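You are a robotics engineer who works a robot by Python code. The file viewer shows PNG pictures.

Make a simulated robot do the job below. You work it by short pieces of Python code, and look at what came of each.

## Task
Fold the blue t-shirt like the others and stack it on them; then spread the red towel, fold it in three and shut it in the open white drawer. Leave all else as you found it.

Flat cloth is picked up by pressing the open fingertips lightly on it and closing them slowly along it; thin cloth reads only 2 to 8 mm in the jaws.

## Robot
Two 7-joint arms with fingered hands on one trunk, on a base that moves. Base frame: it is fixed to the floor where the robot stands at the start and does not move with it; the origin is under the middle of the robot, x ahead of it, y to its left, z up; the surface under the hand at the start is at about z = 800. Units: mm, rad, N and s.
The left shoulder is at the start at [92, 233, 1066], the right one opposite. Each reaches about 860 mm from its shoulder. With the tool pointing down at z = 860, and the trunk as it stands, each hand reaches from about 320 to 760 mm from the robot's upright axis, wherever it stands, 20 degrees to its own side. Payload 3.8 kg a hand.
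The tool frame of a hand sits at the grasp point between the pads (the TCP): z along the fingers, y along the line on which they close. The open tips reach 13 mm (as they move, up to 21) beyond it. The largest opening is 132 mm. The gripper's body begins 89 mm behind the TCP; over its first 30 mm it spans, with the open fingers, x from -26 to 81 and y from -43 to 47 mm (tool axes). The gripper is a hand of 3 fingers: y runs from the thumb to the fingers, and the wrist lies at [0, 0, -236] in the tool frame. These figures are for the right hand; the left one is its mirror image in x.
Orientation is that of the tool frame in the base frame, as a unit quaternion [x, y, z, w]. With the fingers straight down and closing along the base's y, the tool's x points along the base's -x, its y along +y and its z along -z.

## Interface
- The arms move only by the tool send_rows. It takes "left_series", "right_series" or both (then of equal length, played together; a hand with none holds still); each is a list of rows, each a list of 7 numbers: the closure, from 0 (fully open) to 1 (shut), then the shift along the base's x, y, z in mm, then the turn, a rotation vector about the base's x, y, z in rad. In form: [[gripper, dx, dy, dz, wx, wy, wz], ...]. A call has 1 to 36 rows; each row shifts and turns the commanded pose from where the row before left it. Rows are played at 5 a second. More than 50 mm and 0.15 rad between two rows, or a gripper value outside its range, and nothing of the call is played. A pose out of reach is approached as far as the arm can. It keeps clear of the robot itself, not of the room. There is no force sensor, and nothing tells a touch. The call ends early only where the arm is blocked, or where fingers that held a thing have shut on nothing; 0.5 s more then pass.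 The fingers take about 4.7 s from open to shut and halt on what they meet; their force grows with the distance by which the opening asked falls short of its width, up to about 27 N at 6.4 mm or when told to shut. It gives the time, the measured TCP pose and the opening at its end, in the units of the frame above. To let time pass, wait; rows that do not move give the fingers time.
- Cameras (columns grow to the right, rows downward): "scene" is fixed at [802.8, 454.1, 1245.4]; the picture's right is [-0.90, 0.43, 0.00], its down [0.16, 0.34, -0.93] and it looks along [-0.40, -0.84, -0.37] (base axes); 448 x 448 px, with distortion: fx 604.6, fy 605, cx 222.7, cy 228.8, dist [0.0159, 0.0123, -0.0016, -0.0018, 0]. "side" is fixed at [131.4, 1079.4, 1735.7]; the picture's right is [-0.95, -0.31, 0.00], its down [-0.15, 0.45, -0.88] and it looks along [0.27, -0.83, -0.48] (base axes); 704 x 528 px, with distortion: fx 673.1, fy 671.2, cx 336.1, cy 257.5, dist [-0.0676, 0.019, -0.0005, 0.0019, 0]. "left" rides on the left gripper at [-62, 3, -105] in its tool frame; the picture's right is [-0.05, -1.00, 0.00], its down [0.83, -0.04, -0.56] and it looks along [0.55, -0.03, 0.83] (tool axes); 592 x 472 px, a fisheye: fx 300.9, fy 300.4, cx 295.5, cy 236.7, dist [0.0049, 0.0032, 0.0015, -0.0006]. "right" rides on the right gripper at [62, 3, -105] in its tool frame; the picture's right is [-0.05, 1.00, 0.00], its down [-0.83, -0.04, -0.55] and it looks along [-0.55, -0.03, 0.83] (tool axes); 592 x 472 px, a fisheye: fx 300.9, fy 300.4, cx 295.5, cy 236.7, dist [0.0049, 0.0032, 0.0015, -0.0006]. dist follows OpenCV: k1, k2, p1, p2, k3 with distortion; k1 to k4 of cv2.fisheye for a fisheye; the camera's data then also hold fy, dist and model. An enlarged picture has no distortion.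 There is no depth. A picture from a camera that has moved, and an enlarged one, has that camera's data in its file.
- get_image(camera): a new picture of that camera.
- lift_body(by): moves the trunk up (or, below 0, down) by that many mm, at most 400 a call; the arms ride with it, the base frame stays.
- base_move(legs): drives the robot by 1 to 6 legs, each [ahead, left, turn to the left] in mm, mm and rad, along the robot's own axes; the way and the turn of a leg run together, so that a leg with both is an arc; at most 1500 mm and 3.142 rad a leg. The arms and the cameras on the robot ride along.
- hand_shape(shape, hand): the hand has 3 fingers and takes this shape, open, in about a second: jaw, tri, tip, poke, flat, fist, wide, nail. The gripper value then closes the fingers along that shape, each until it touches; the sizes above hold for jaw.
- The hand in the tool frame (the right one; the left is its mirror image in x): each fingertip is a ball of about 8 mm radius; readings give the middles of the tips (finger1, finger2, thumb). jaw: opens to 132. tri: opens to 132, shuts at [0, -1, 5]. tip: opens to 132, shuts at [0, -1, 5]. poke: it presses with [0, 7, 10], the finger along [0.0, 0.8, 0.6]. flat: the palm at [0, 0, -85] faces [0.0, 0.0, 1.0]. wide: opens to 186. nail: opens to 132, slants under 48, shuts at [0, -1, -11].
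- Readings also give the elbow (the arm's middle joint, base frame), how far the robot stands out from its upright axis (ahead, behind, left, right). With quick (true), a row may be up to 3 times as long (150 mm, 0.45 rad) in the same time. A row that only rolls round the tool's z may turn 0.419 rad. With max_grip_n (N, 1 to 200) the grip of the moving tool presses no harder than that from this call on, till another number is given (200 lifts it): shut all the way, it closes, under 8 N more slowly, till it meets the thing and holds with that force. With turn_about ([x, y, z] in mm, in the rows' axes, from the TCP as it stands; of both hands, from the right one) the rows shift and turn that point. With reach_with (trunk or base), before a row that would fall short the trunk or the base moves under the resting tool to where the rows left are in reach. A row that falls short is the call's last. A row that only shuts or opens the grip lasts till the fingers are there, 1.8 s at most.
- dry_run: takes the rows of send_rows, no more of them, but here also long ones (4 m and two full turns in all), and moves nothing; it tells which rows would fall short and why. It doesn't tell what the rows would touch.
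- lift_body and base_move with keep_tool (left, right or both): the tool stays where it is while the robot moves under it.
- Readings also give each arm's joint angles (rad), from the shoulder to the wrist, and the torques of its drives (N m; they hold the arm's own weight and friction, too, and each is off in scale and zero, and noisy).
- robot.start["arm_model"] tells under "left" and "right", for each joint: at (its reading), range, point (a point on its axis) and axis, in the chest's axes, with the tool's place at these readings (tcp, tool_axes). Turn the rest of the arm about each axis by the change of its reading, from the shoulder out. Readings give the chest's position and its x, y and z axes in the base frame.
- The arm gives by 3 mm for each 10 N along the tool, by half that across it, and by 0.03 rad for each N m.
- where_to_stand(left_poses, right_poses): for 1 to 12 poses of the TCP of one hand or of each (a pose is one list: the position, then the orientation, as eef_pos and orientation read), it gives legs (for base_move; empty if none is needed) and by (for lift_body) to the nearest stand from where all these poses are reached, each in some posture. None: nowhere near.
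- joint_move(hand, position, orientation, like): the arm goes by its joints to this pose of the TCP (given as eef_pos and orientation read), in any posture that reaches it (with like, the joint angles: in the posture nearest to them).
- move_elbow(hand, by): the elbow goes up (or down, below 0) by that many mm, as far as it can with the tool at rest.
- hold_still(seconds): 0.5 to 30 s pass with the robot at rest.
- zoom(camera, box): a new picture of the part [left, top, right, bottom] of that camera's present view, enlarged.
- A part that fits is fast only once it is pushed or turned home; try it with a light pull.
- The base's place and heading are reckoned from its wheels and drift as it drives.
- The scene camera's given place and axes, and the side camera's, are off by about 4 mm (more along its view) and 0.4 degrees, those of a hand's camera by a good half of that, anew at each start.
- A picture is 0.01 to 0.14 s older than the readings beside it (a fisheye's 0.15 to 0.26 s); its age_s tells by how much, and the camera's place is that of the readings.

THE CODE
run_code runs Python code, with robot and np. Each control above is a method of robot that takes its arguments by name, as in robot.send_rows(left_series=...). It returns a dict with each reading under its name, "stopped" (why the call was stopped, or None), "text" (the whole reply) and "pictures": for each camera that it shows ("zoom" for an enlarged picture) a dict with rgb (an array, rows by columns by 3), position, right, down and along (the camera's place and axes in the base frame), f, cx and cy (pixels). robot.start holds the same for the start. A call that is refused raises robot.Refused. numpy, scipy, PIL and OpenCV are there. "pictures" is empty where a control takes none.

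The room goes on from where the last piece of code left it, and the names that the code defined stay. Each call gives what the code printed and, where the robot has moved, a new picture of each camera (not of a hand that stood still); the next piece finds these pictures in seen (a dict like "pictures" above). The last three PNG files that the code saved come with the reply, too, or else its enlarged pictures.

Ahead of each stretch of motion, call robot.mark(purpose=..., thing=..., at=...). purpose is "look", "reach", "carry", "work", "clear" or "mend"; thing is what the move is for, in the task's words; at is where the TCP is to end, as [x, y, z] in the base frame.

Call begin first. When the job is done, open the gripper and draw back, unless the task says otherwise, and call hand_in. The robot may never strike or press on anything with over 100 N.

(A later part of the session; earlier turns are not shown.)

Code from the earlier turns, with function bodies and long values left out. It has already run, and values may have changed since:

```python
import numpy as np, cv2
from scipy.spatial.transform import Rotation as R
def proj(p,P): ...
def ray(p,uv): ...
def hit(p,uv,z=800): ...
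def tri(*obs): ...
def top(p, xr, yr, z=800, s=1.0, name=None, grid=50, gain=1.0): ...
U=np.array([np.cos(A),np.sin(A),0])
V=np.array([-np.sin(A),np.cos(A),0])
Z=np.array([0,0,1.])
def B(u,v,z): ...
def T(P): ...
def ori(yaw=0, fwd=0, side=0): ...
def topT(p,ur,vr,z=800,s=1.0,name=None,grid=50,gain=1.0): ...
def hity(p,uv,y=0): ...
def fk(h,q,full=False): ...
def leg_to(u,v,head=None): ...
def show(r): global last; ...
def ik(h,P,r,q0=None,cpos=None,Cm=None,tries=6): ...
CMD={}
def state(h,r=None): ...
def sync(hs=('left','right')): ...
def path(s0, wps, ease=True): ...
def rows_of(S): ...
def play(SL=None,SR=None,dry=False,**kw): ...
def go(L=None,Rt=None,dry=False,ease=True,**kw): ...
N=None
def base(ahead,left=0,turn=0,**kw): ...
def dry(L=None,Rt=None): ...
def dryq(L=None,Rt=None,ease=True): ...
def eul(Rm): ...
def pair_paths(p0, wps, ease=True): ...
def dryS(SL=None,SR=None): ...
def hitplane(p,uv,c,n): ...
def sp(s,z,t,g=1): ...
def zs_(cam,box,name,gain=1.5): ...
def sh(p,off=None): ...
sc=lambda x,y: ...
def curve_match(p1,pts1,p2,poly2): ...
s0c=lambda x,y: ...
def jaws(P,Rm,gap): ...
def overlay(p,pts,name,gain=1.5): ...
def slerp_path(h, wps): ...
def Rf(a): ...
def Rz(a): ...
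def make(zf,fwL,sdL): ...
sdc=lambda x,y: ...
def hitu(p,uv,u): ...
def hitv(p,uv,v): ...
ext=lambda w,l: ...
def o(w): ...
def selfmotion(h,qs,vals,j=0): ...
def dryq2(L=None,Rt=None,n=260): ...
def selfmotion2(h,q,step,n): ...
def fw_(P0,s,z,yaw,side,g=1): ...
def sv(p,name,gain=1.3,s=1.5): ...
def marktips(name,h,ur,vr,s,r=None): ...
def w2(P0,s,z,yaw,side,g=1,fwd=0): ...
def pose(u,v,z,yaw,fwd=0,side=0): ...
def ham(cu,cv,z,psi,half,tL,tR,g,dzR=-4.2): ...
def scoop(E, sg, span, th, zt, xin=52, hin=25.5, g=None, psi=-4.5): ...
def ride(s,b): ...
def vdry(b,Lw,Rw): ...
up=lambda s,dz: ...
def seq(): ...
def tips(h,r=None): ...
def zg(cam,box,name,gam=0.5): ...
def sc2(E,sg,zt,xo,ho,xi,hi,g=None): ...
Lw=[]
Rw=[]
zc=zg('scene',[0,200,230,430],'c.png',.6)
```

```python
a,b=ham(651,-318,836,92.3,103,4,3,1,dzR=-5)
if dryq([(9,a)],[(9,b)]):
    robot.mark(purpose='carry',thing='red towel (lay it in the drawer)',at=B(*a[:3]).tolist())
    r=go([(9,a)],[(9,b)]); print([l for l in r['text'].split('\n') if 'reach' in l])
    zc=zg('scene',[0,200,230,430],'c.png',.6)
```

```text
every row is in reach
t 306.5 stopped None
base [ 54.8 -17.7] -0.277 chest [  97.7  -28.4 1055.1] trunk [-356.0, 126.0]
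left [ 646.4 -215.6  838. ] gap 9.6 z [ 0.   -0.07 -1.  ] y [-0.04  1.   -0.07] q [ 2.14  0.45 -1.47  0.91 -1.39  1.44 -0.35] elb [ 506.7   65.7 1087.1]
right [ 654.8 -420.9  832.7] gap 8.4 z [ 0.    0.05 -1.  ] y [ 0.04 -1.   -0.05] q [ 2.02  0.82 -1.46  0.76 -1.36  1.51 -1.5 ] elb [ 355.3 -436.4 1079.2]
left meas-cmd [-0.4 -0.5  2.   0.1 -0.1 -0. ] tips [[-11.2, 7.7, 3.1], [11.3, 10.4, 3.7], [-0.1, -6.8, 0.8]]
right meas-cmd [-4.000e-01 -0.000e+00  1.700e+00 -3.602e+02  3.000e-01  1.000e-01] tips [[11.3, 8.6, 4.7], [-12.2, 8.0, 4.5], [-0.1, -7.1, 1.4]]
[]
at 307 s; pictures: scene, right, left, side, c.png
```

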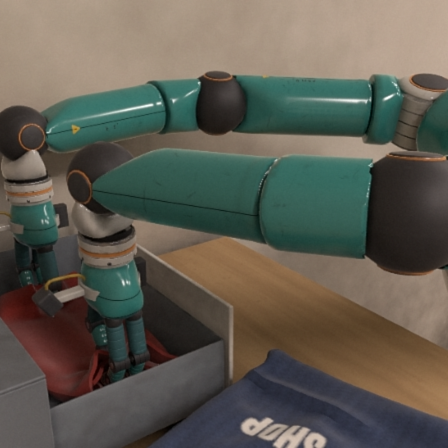

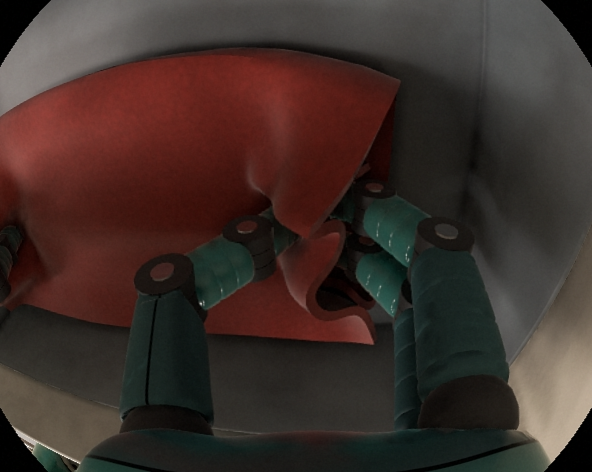

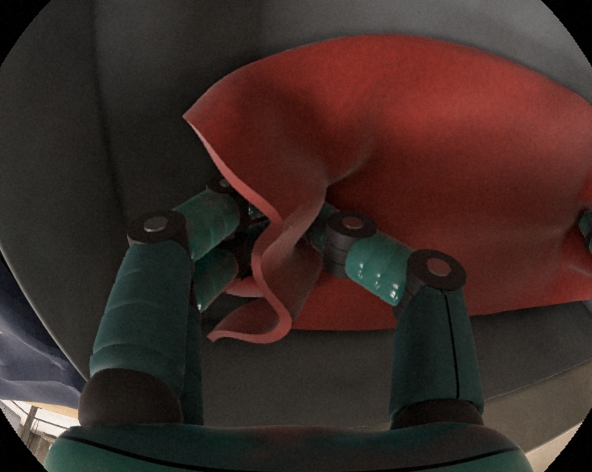

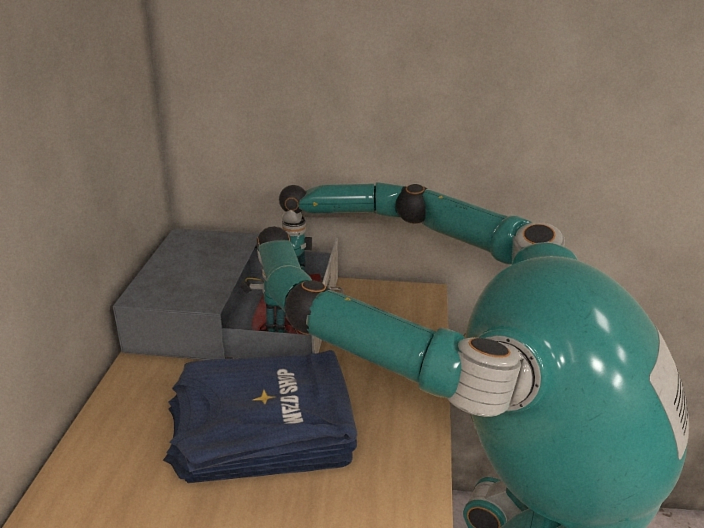

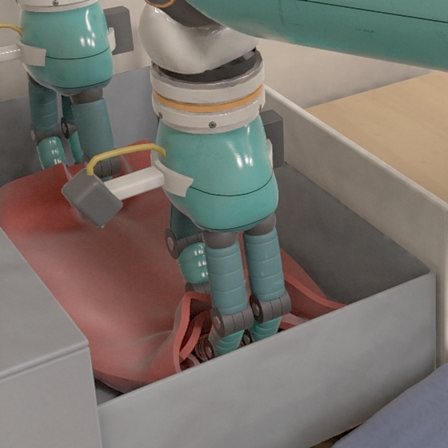

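```python
Lw=[];Rw=[]
for t,p,g in ((2,(651,-318,837,92.3,104,3,3),.92),(9,(651,-318,840,92.3,117,2,2),.66),(12,(651,-318,868,92.3,120,1,1),.66),(17,(648,-316,945,92.3,112,0,0),.66)):
    a,b=ham(*p,g,dzR=-5); Lw.append((t,a)); Rw.append((t,b))
Rw[-1][1][4]+=4; Lw[-1][1][5]-=6
if dryq(Lw,Rw):
    robot.mark(purpose='clear',thing='red towel (let go in the drawer)',at=B(*Lw[-1][1][:3]).tolist())
    r=go(Lw,Rw); print([l for l in r['text'].split('\n') if 'reach' in l])
    zc=zg('scene',[0,200,230,430],'c.png',.6)
```

```text
every row is in reach
t 310.4 stopped None
base [ 54.8 -17.8] -0.277 chest [  98.3  -28.7 1055. ] trunk [-356.0, 126.0]
left [ 642.7 -204.9  944.6] gap 45.6 z [ 0.   -0.1  -0.99] y [-0.04  0.99 -0.1 ] q [ 2.28  0.54 -1.39  0.94 -1.32  1.59 -0.35] elb [ 504.3   81.3 1140.8]
right [ 652.1 -428.6  939.7] gap 44.0 z [ 0.07 -0.   -1.  ] y [ 0.04 -1.    0.01] q [ 2.18  0.9  -1.44  0.84 -1.39  1.62 -1.46] elb [ 340.7 -444.4 1134.9]
left meas-cmd [-0.8 -0.8 -0.4 -0.2  0.   0.1] tips [[-11.5, 29.9, 4.8], [12.4, 29.1, 4.6], [0.8, -30.6, 3.9]]
right meas-cmd [-4.000e-01 -7.000e-01 -3.000e-01 -3.602e+02 -2.000e-01 -2.000e-01] tips [[12.2, 30.0, 5.6], [-11.9, 29.8, 4.3], [-0.1, -32.1, 3.7]]
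[]
at 310 s; pictures: scene, right, left, side, c.png
```

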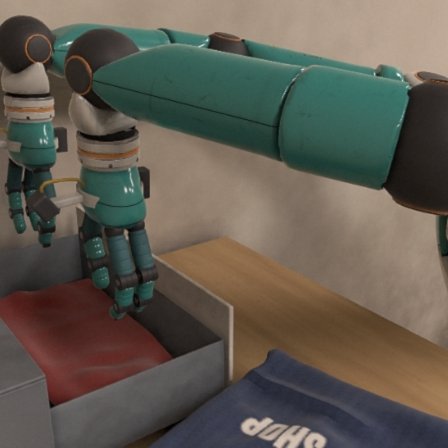

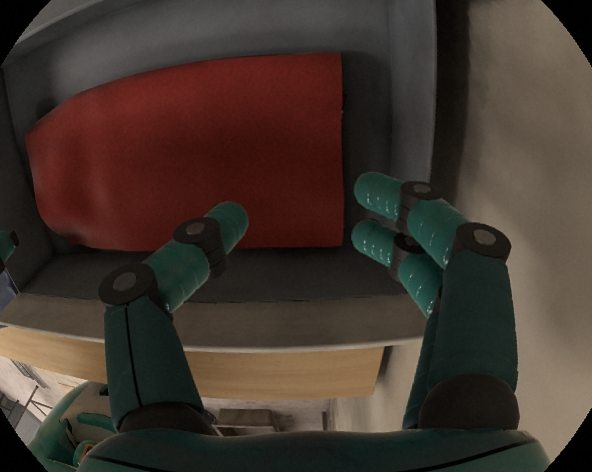

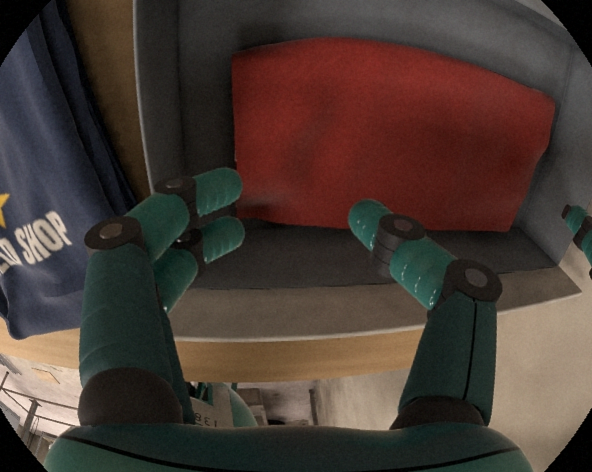

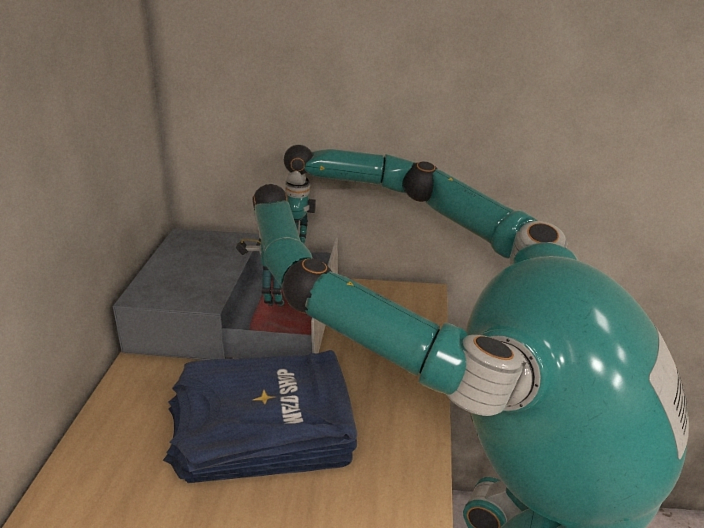

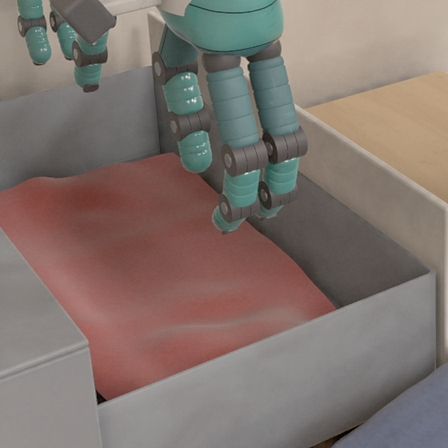

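```python
PL_=robot.get_image(camera='left')['pictures']['left']; PR_=robot.get_image(camera='right')['pictures']['right']
topT(PL_,(520,800),(-560,-100),z=838,s=2,name='a.png',gain=2.4,grid=20)
topT(PR_,(520,800),(-560,-100),z=833,s=2,name='b.png',gain=2.6,grid=20)
zc=zg('left',[190,20,420,250],'c.png',.55)
print(T(PL_['position']),T(PR_['position']),CMD)
```

```text
[ 704.6 -189.2 1047.6] [ 707.6 -429.6 1047.7] {'left': array([ 6.43505239e+02, -2.04090228e+02,  9.45000000e+02,  2.30000000e+00,
       -3.46944695e-18, -6.00000000e+00,  6.60000000e-01]), 'right': array([ 6.52494761e+02, -4.27909772e+02,  9.40000000e+02,  1.82300000e+02,
        4.00000000e+00,  1.11022302e-16,  6.60000000e-01])}
at 310 s; pictures: a.png, b.png, c.png
```

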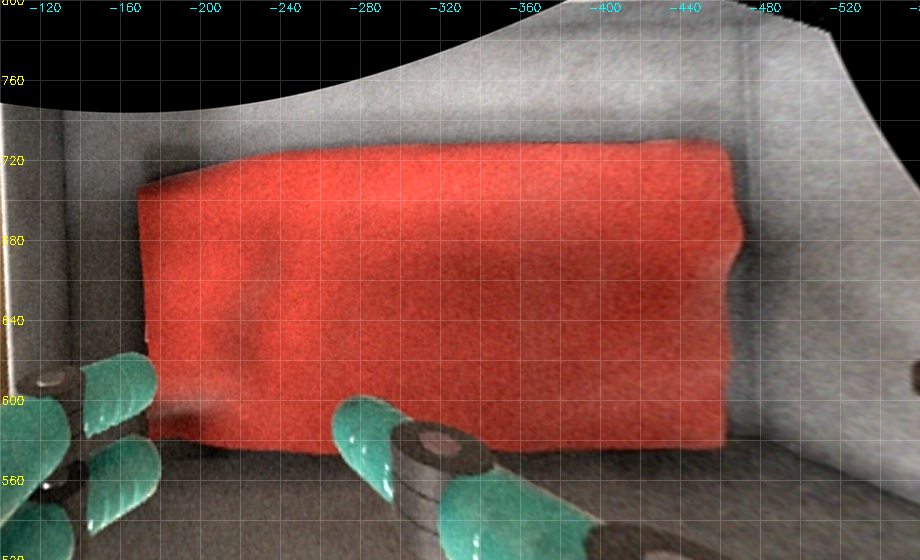

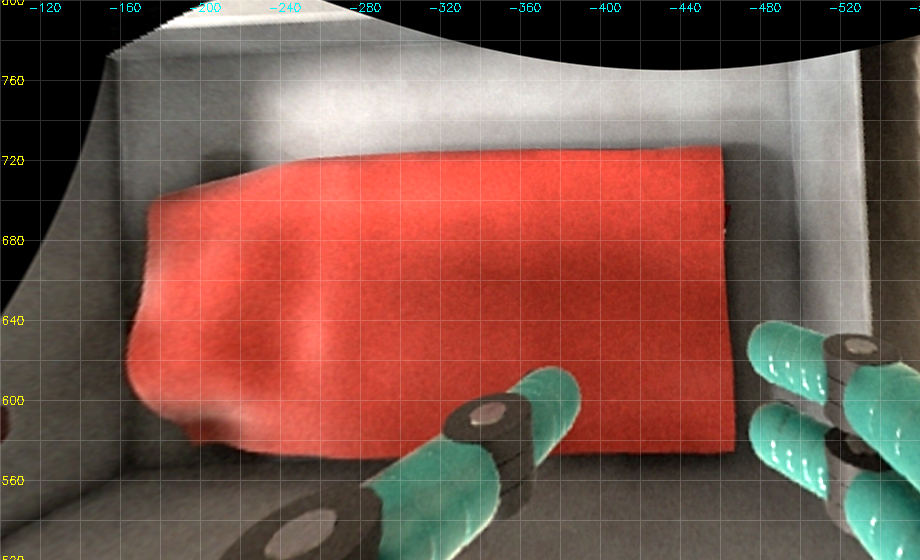

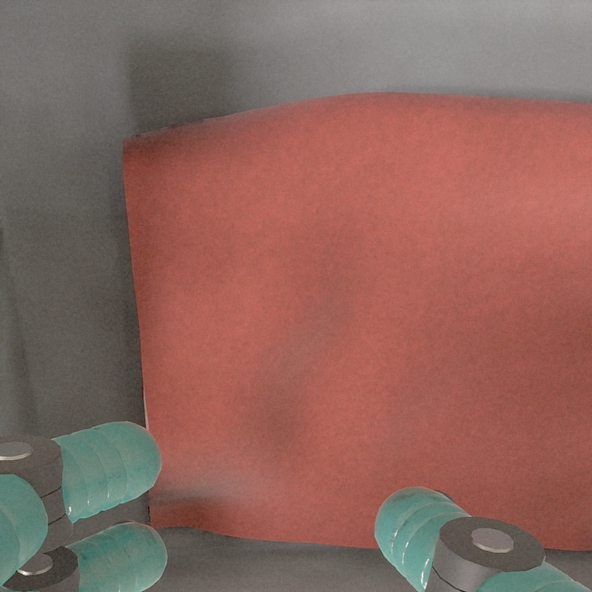

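```python
za=zg('right',[0,90,170,270],'a.png',.5); zb=zg('scene',[30,300,190,430],'b.png',.55); zc=zg('side',[230,270,330,360],'c.png',.6)
```

```text
at 310 s; pictures: a.png, b.png, c.png
```

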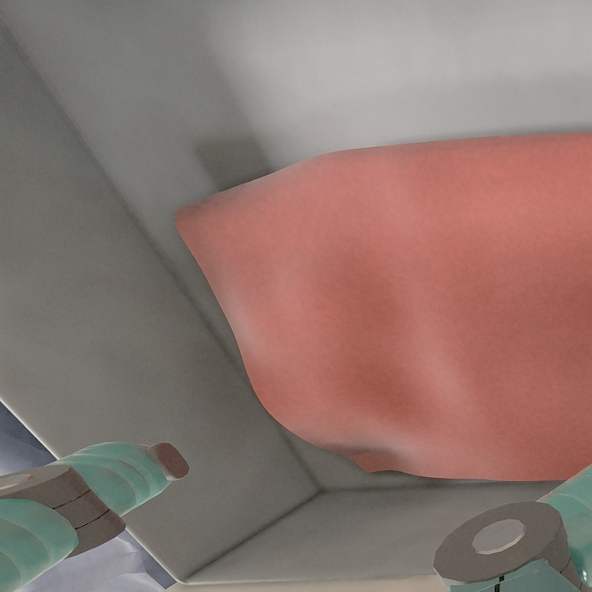

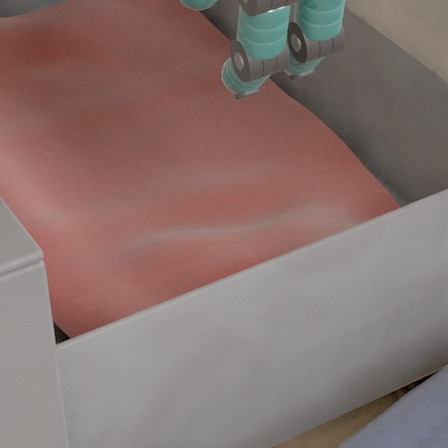

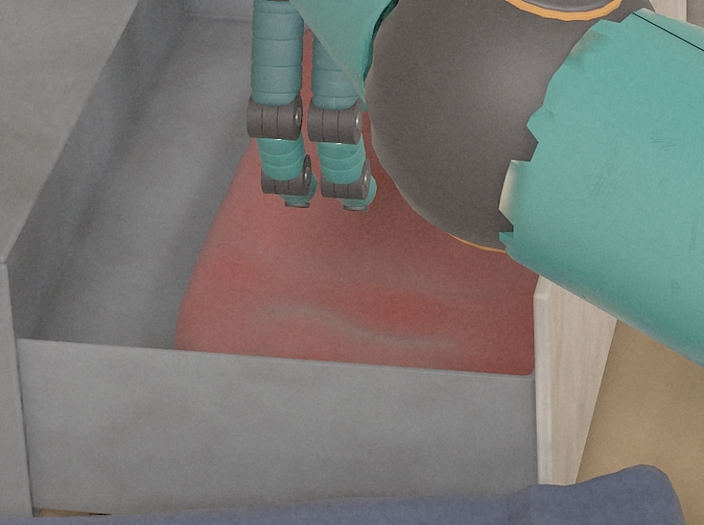

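```python
sync(); 
CMD['right'][3]=(CMD['right'][3]%360)
print(CMD)
Lw=[(8,[590,-170,968,-8,8,-32,.8])]; Rw=[(8,[615,-385,1010,182,6,0,.66])]
if dryq(Lw,Rw):
    robot.mark(purpose='reach',thing='white drawer (its front)',at=B(520,-298,902).tolist())
    r=go(Lw,Rw); print([l for l in r['text'].split('\n') if 'reach' in l])
```

```text
{'left': array([ 6.42699030e+02, -2.04914830e+02,  9.44600000e+02,  2.12708195e+00,
        2.98271641e-02, -5.86235452e+00,  6.60000000e-01]), 'right': array([ 6.52142530e+02, -4.28593327e+02,  9.39700000e+02,  1.82123244e+02,
        3.78190134e+00, -1.62506038e-01,  6.60000000e-01])}
every row is in reach
t 312.4 stopped None
base [ 54.8 -17.8] -0.277 chest [  98.3  -28.6 1054.9] trunk [-356.0, 126.0]
left [ 589.8 -169.5  968.5] gap 25.6 z [ 0.14 -0.53 -0.84] y [ 0.13  0.85 -0.51] q [ 2.14  1.05 -1.28  1.8  -1.45  1.09 -0.11] elb [ 515.   249.1 1136.9]
right [ 615.1 -384.6 1010.3] gap 44.0 z [ 0.11  0.   -0.99] y [ 0.04 -1.    0.  ] q [ 2.31  1.03 -1.44  1.15 -1.32  1.67 -1.24] elb [ 309.3 -465.2 1176.2]
left meas-cmd [-0.2  0.5  0.5  0.5 -0.2 -0.1] tips [[-11.8, 21.4, 5.8], [12.3, 19.8, 5.8], [0.2, -21.9, 4.1]]
right meas-cmd [ 1.000e-01  4.000e-01  3.000e-01 -3.598e+02  3.000e-01  2.000e-01] tips [[12.2, 30.0, 5.6], [-11.9, 29.8, 4.3], [-0.1, -32.1, 3.7]]
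[]
at 312 s; pictures: scene, right, left, side
```

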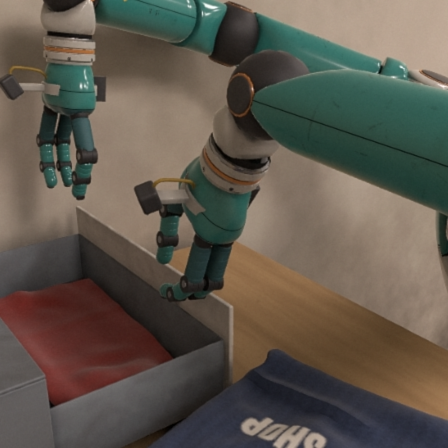

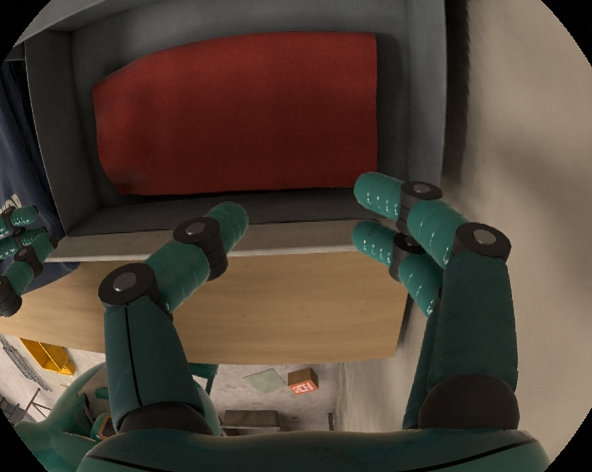

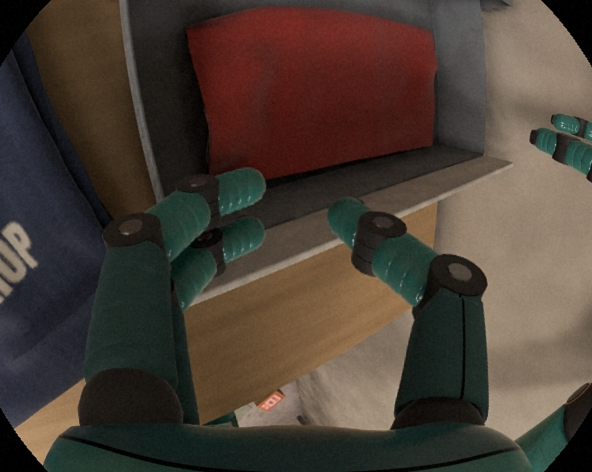

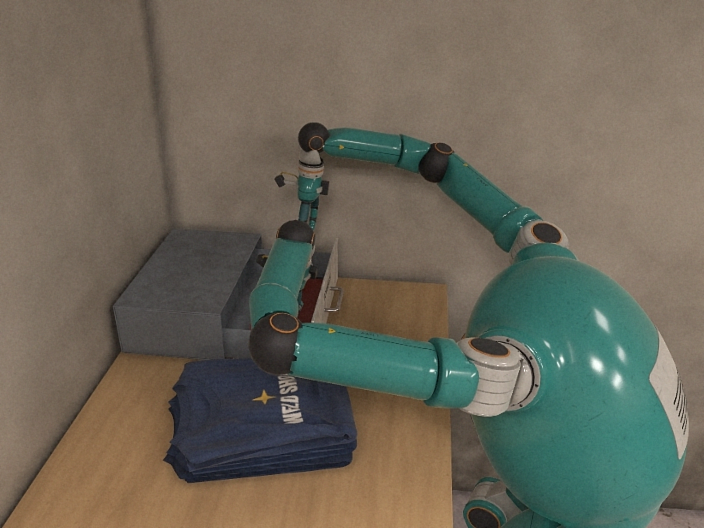

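```python
za=zg('left',[130,10,300,190],'a.png',.45)
topT(seen['left'],(460,800),(-560,-80),z=933,s=2,name='b.png',gain=2.0,grid=20)
topT(seen['right'],(460,800),(-560,-80),z=928,s=2,name='c.png',gain=2.0,grid=20)
print(T(seen['left']['position']),T(seen['right']['position']))
```

```text
[ 637.1 -115.  1065.5] [ 665.8 -386.4 1120.7]
at 312 s; pictures: a.png, b.png, c.png
```

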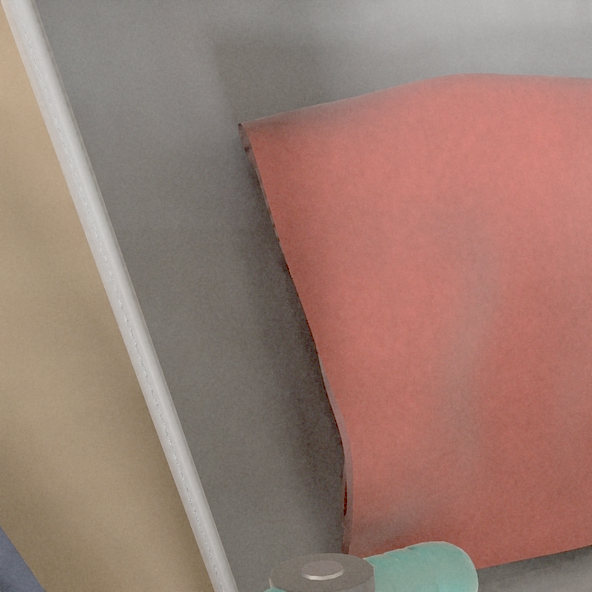

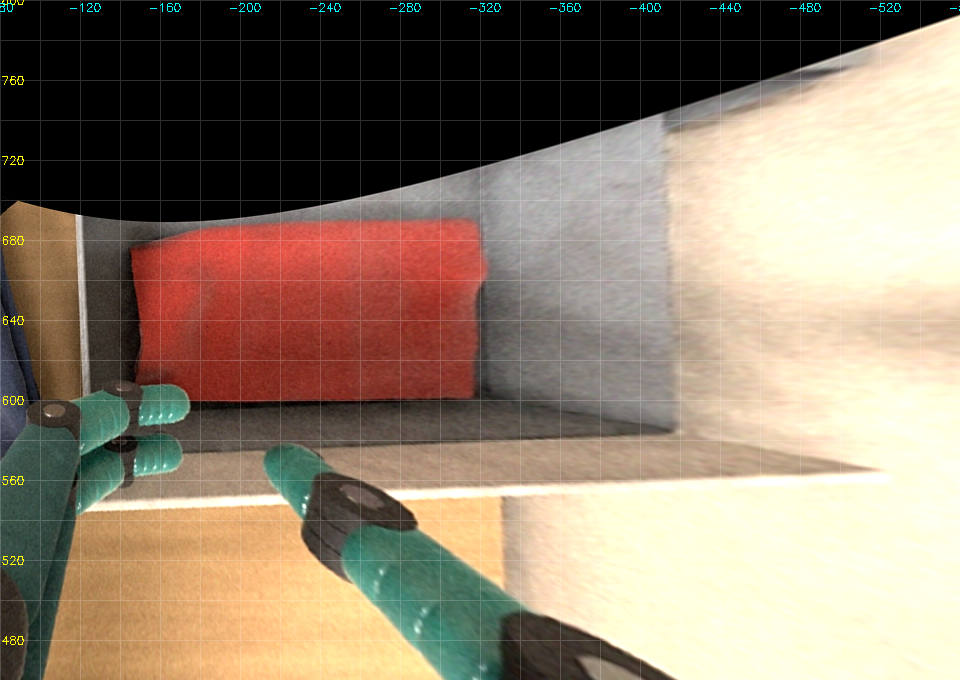

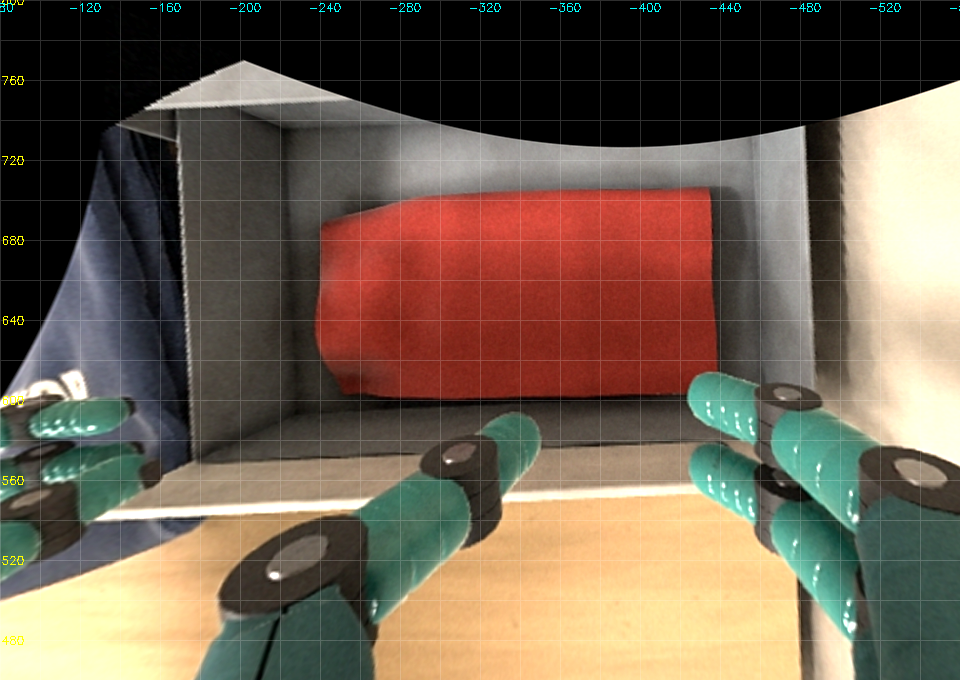

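```python
Rp=R.from_rotvec(Z*np.radians(-22))*ori(0,55,0)
Mt=np.array([U,V,Z])@Rp.as_matrix()
e_=np.array([np.cos(np.radians(2.4)),np.sin(np.radians(2.4)),0])
tp=np.array([[-12,11,5],[12,11,5],[0,-12,4]])@Mt.T; print(tp.round(1))
lead=(tp@e_).max()+8; print('lead',lead)
C0=np.array([551.5,-300,903])-lead*e_   # TCP at first touch
from scipy.spatial.transform import Slerp
Rmid=Slerp([0,1],R.concatenate([ori(*CMD['left'][3:6]),Rp]))([0.5])[0]
S1=slerp_path('left',[(5,[515,-238,962],Rmid,.9),(10,(C0-24*e_+[0,0,5]).tolist(),Rp,.95),(13,C0.tolist(),Rp,.95),(28,(C0+187*e_).tolist(),Rp,.95)])
print(S1[:15,:3].round(0))
S2=np.vstack([S1,S1[-1]+np.r_[16*e_,0,0,0,0]])
ok=dryS(S2,None)
```

```text
[[ 14.3   6.1   7. ]
 [  1.5  11.2 -12.7]
 [ -1.5 -12.4  -2.3]]
lead 22.542250906019756
[[ 590. -170.  968.]
 [ 579. -178.  967.]
 [ 561. -192.  967.]
 [ 541. -207.  965.]
 [ 524. -223.  964.]
 [ 515. -238.  962.]
 [ 512. -253.  955.]
 [ 509. -270.  943.]
 [ 507. -286.  928.]
 [ 505. -297.  915.]
 [ 505. -302.  908.]
 [ 509. -302.  905.]
 [ 519. -301.  904.]
 [ 529. -301.  903.]
 [ 539. -301.  903.]]
left 29 25.4 0.105
every row is in reach
at 312 s; pictures: scene, side
```

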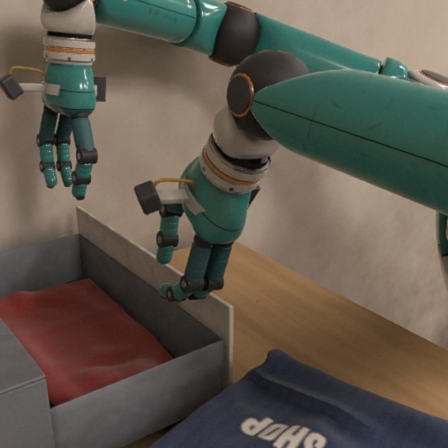

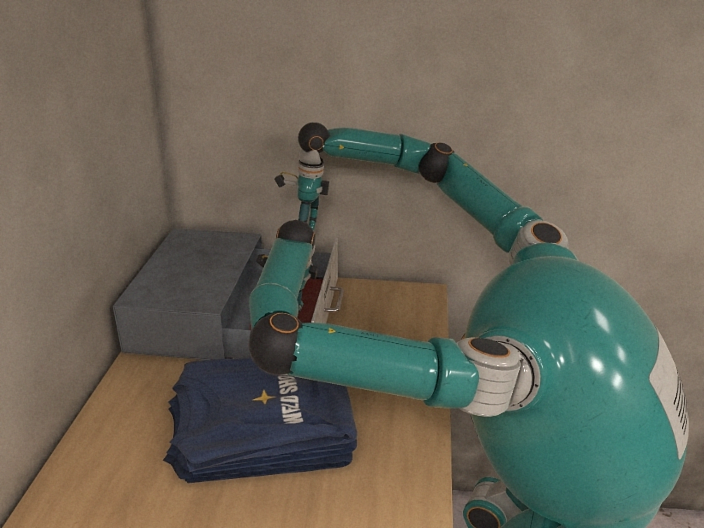

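```python
C0=np.array([551.5,-298,908])-lead*e_
S1=slerp_path('left',[(5,[513,-238,964],Rmid,.9),(10,(C0-24*e_+[0,0,5]).tolist(),Rp,.95),(13,C0.tolist(),Rp,.95),(28,(C0+187*e_).tolist(),Rp,.95)])
robot.mark(purpose='work',thing='white drawer (push shut)',at=B(*(C0+199*e_)).tolist())
r=play(S1,None); print([l for l in r['text'].split('\n') if 'reach' in l]); print(tips('left'), r['left_joint torques'])
```

```text
t 318.5 stopped None
base [ 54.8 -17.8] -0.277 chest [  97.5  -28.5 1057.6] trunk [-356.0, 126.0]
left [ 715.4 -290.7  907.8] gap 6.4 z [ 0.76 -0.31 -0.58] y [ 0.37  0.93 -0.01] q [ 2.3   0.47 -1.77  1.35 -2.27  1.03  0.08] elb [ 498.9   63.  1136. ]
right [ 615.  -384.9 1010.2] gap 44.0 z [ 0.11  0.01 -0.99] y [ 0.04 -1.   -0.  ] q [ 2.3   1.03 -1.44  1.15 -1.32  1.67 -1.24] elb [ 309.1 -466.1 1178. ]
left meas-cmd [-0.5  0.4 -0.2  0.6 -0.1  0.1] tips [[-12.2, 12.2, 5.7], [11.2, 10.6, 4.7], [-0.4, -13.0, 3.6]]
[]
[[ 730.7 -283.7  914.4]
 [ 716.8 -280.   895.9]
 [ 713.5 -304.   906.1]] [22.55, 6.03, 7.74, -3.24, -0.72, 0.22, -0.16]
at 318 s; pictures: scene, left, side
```

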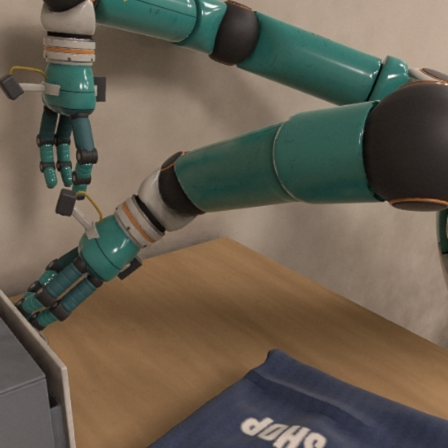

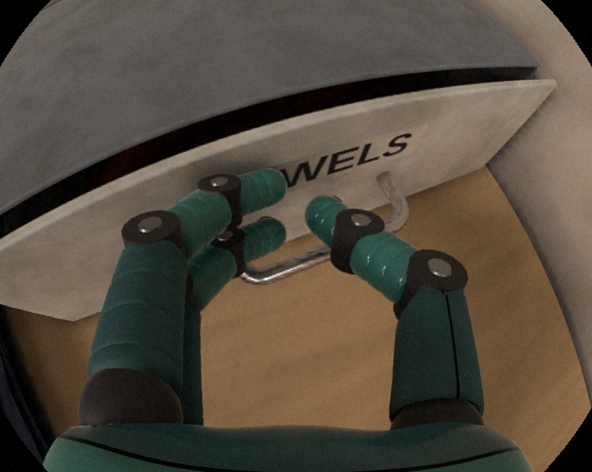

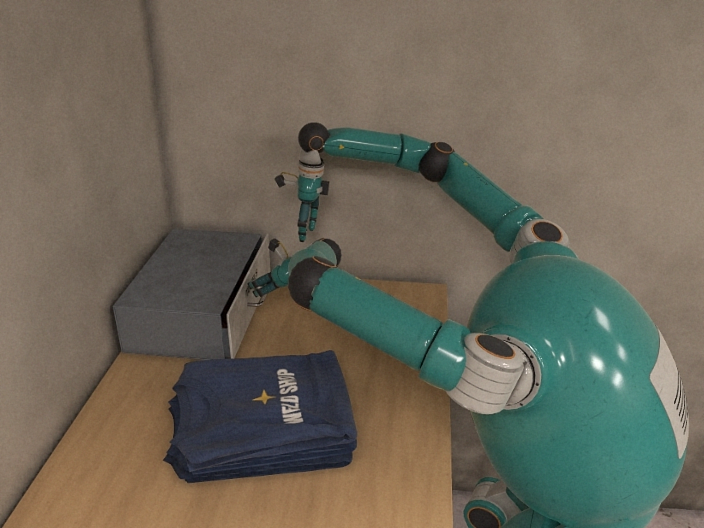

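```python
topT(seen['left'],(700,800),(-420,-200),z=933,s=4.5,name='a.png',gain=2.0,grid=10)
zb=zg('side',[200,290,260,370],'b.png',.7); zc=zg('scene',[0,330,110,448],'c.png',.7)
```

```text
at 318 s; pictures: a.png, b.png, c.png
```

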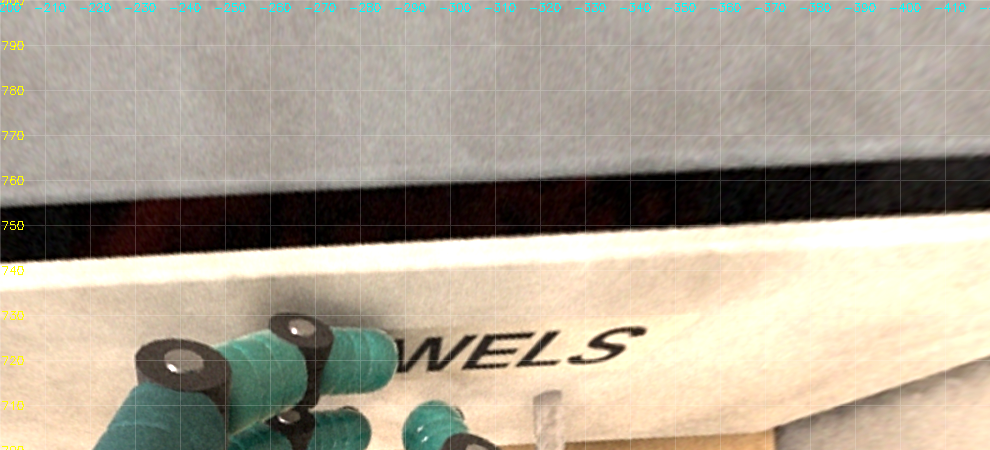

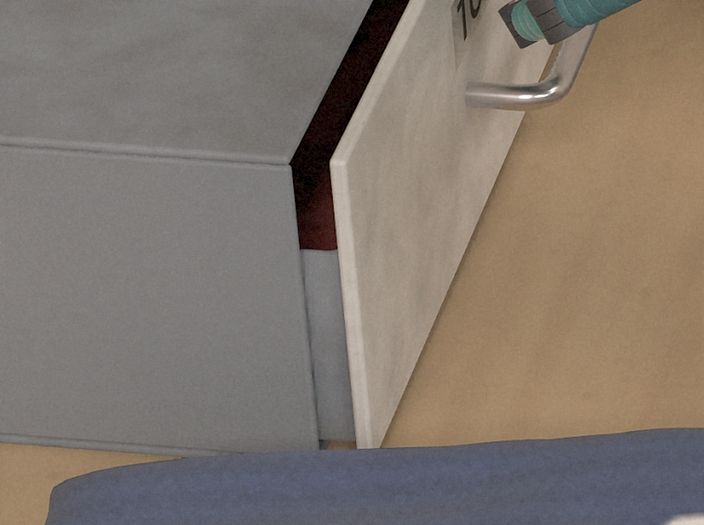

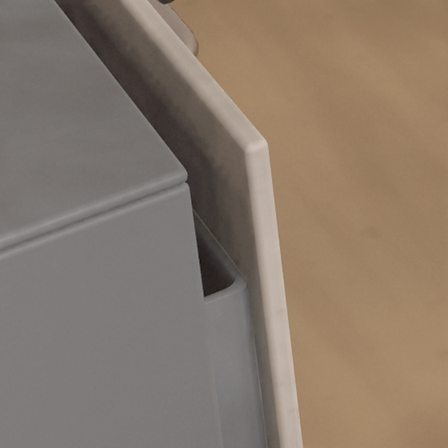

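```python
p=CMD['left'][:3]+16.5*e_
robot.mark(purpose='work',thing='white drawer (push home)',at=B(*p).tolist())
r=go([(5,[*p,N,N,N,N])],None,ease=False); print(tips('left'), r['left_joint torques'])
zb=zg('side',[200,290,260,370],'b.png',.7); zc=zg('scene',[0,330,110,448],'c.png',.7)
```

```text
t 320.0 stopped None
base [ 54.7 -17.8] -0.277 chest [  97.2  -28.4 1057.6] trunk [-356.0, 126.0]
left [ 729.8 -290.3  908.2] gap 6.8 z [ 0.76 -0.31 -0.57] y [ 0.37  0.93 -0.01] q [ 2.28  0.47 -1.77  1.3  -2.26  1.    0.04] elb [ 498.9   63.2 1132.2]
right [ 614.6 -384.8 1010.4] gap 44.0 z [ 0.11  0.01 -0.99] y [ 0.04 -1.   -0.  ] q [ 2.3   1.03 -1.44  1.15 -1.32  1.67 -1.24] elb [ 309.1 -466.1 1178. ]
left meas-cmd [-2.5  0.1  0.2  0.7  0.   0.1] tips [[-11.9, 9.5, 3.4], [11.2, 10.6, 4.7], [-0.4, -13.0, 3.6]]
[[ 742.2 -285.   915.9]
 [ 731.2 -279.6  896.2]
 [ 727.9 -303.6  906.6]] [24.44, 7.97, 7.51, -3.86, -1.16, 0.36, -0.1]
at 320 s; pictures: scene, left, side, b.png, c.png
```

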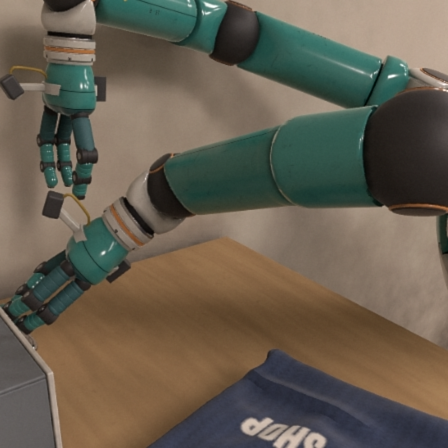

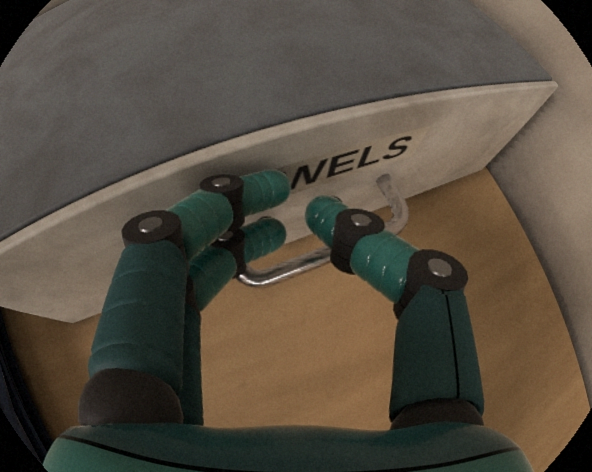

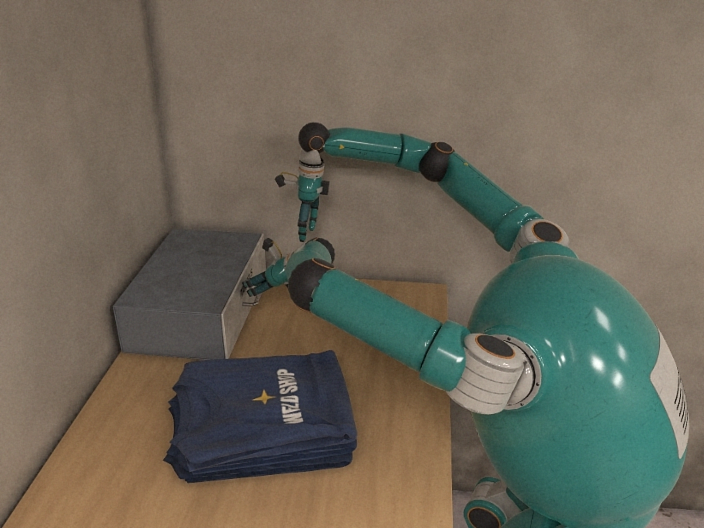

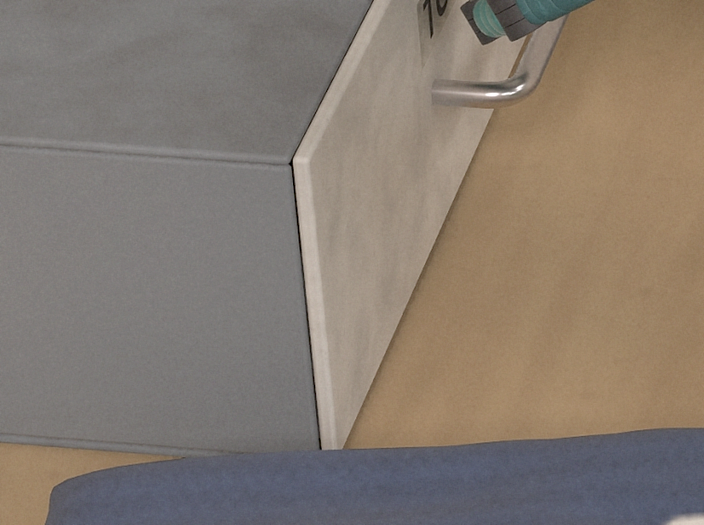

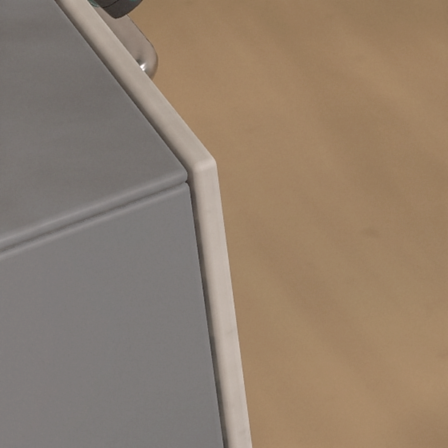

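```python
p0=CMD['left'][:3].copy()
Rend=R.from_rotvec(Z*np.radians(-22))*ori(0,25,0)
S1=slerp_path('left',[(4,(p0+[-55,28,32]).tolist(),Rp,.9),(12,[560,-130,1010],Rend,.5),(18,[540,-95,1025],Rend,0)])
S2=path(CMD['right'],[(6,[N]*7),(18,[N]*6+[0])],ease=False)
if dryS(S1,S2):
    robot.mark(purpose='clear',thing='white drawer',at=B(540,-95,1025).tolist())
    r=play(S1,S2); print([l for l in r['text'].split('\n') if 'reach' in l])
    zb=zg('side',[100,210,400,500],'b.png',.7)
```

```text
left 18 28.7 0.084
right 18 0.0 0.0
every row is in reach
t 324.1 stopped None
base [ 54.8 -17.8] -0.277 chest [  98.3  -28.8 1054.7] trunk [-356.0, 126.0]
left [ 540.4  -95.4 1024.7] gap 125.6 z [ 0.39 -0.16 -0.9 ] y [ 0.37  0.93 -0.  ] q [ 2.59  1.06 -1.53  2.02 -1.43  1.41 -0.17] elb [ 472.   240.9 1243.1]
right [ 615.1 -385.  1010. ] gap 131.6 z [ 0.11  0.01 -0.99] y [ 0.04 -1.   -0.  ] q [ 2.31  1.03 -1.44  1.15 -1.32  1.67 -1.24] elb [ 309.3 -465.3 1176. ]
left meas-cmd [ 0.4 -0.4 -0.3  0.   0.1 -0.2] tips [[-11.8, 73.3, 5.5], [11.6, 72.9, 5.0], [0.5, -73.3, 4.4]]
right meas-cmd [ 1.000e-01  0.000e+00  0.000e+00 -3.598e+02  3.000e-01  3.000e-01] tips [[12.7, 74.2, 4.4], [-12.2, 74.3, 4.6], [0.3, -74.2, 3.7]]
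[]
at 324 s; pictures: scene, right, left, side, b.png
```

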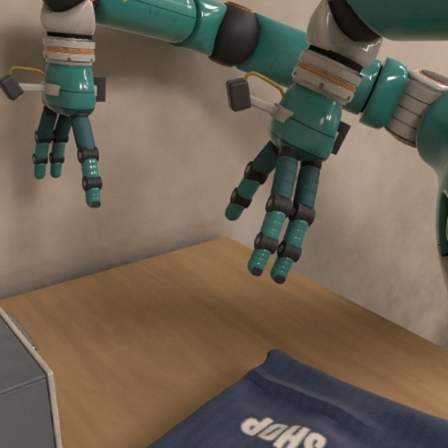

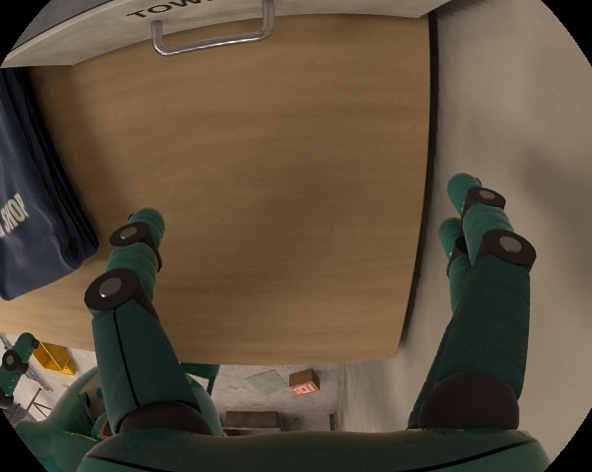

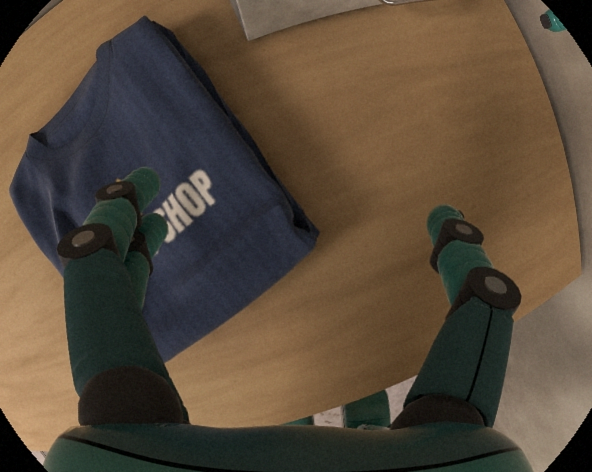

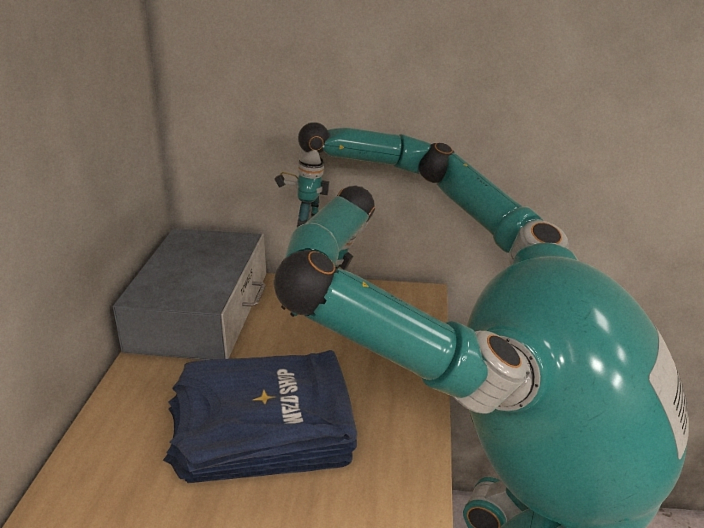

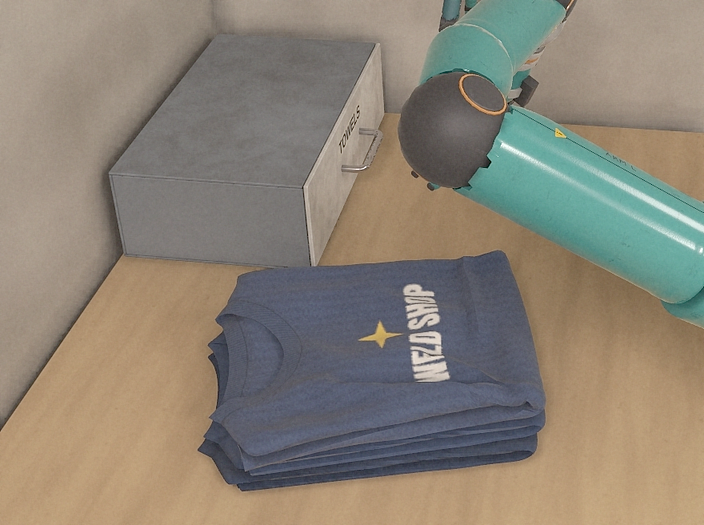

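Request:
hand_in()

```text
Handed in.
```

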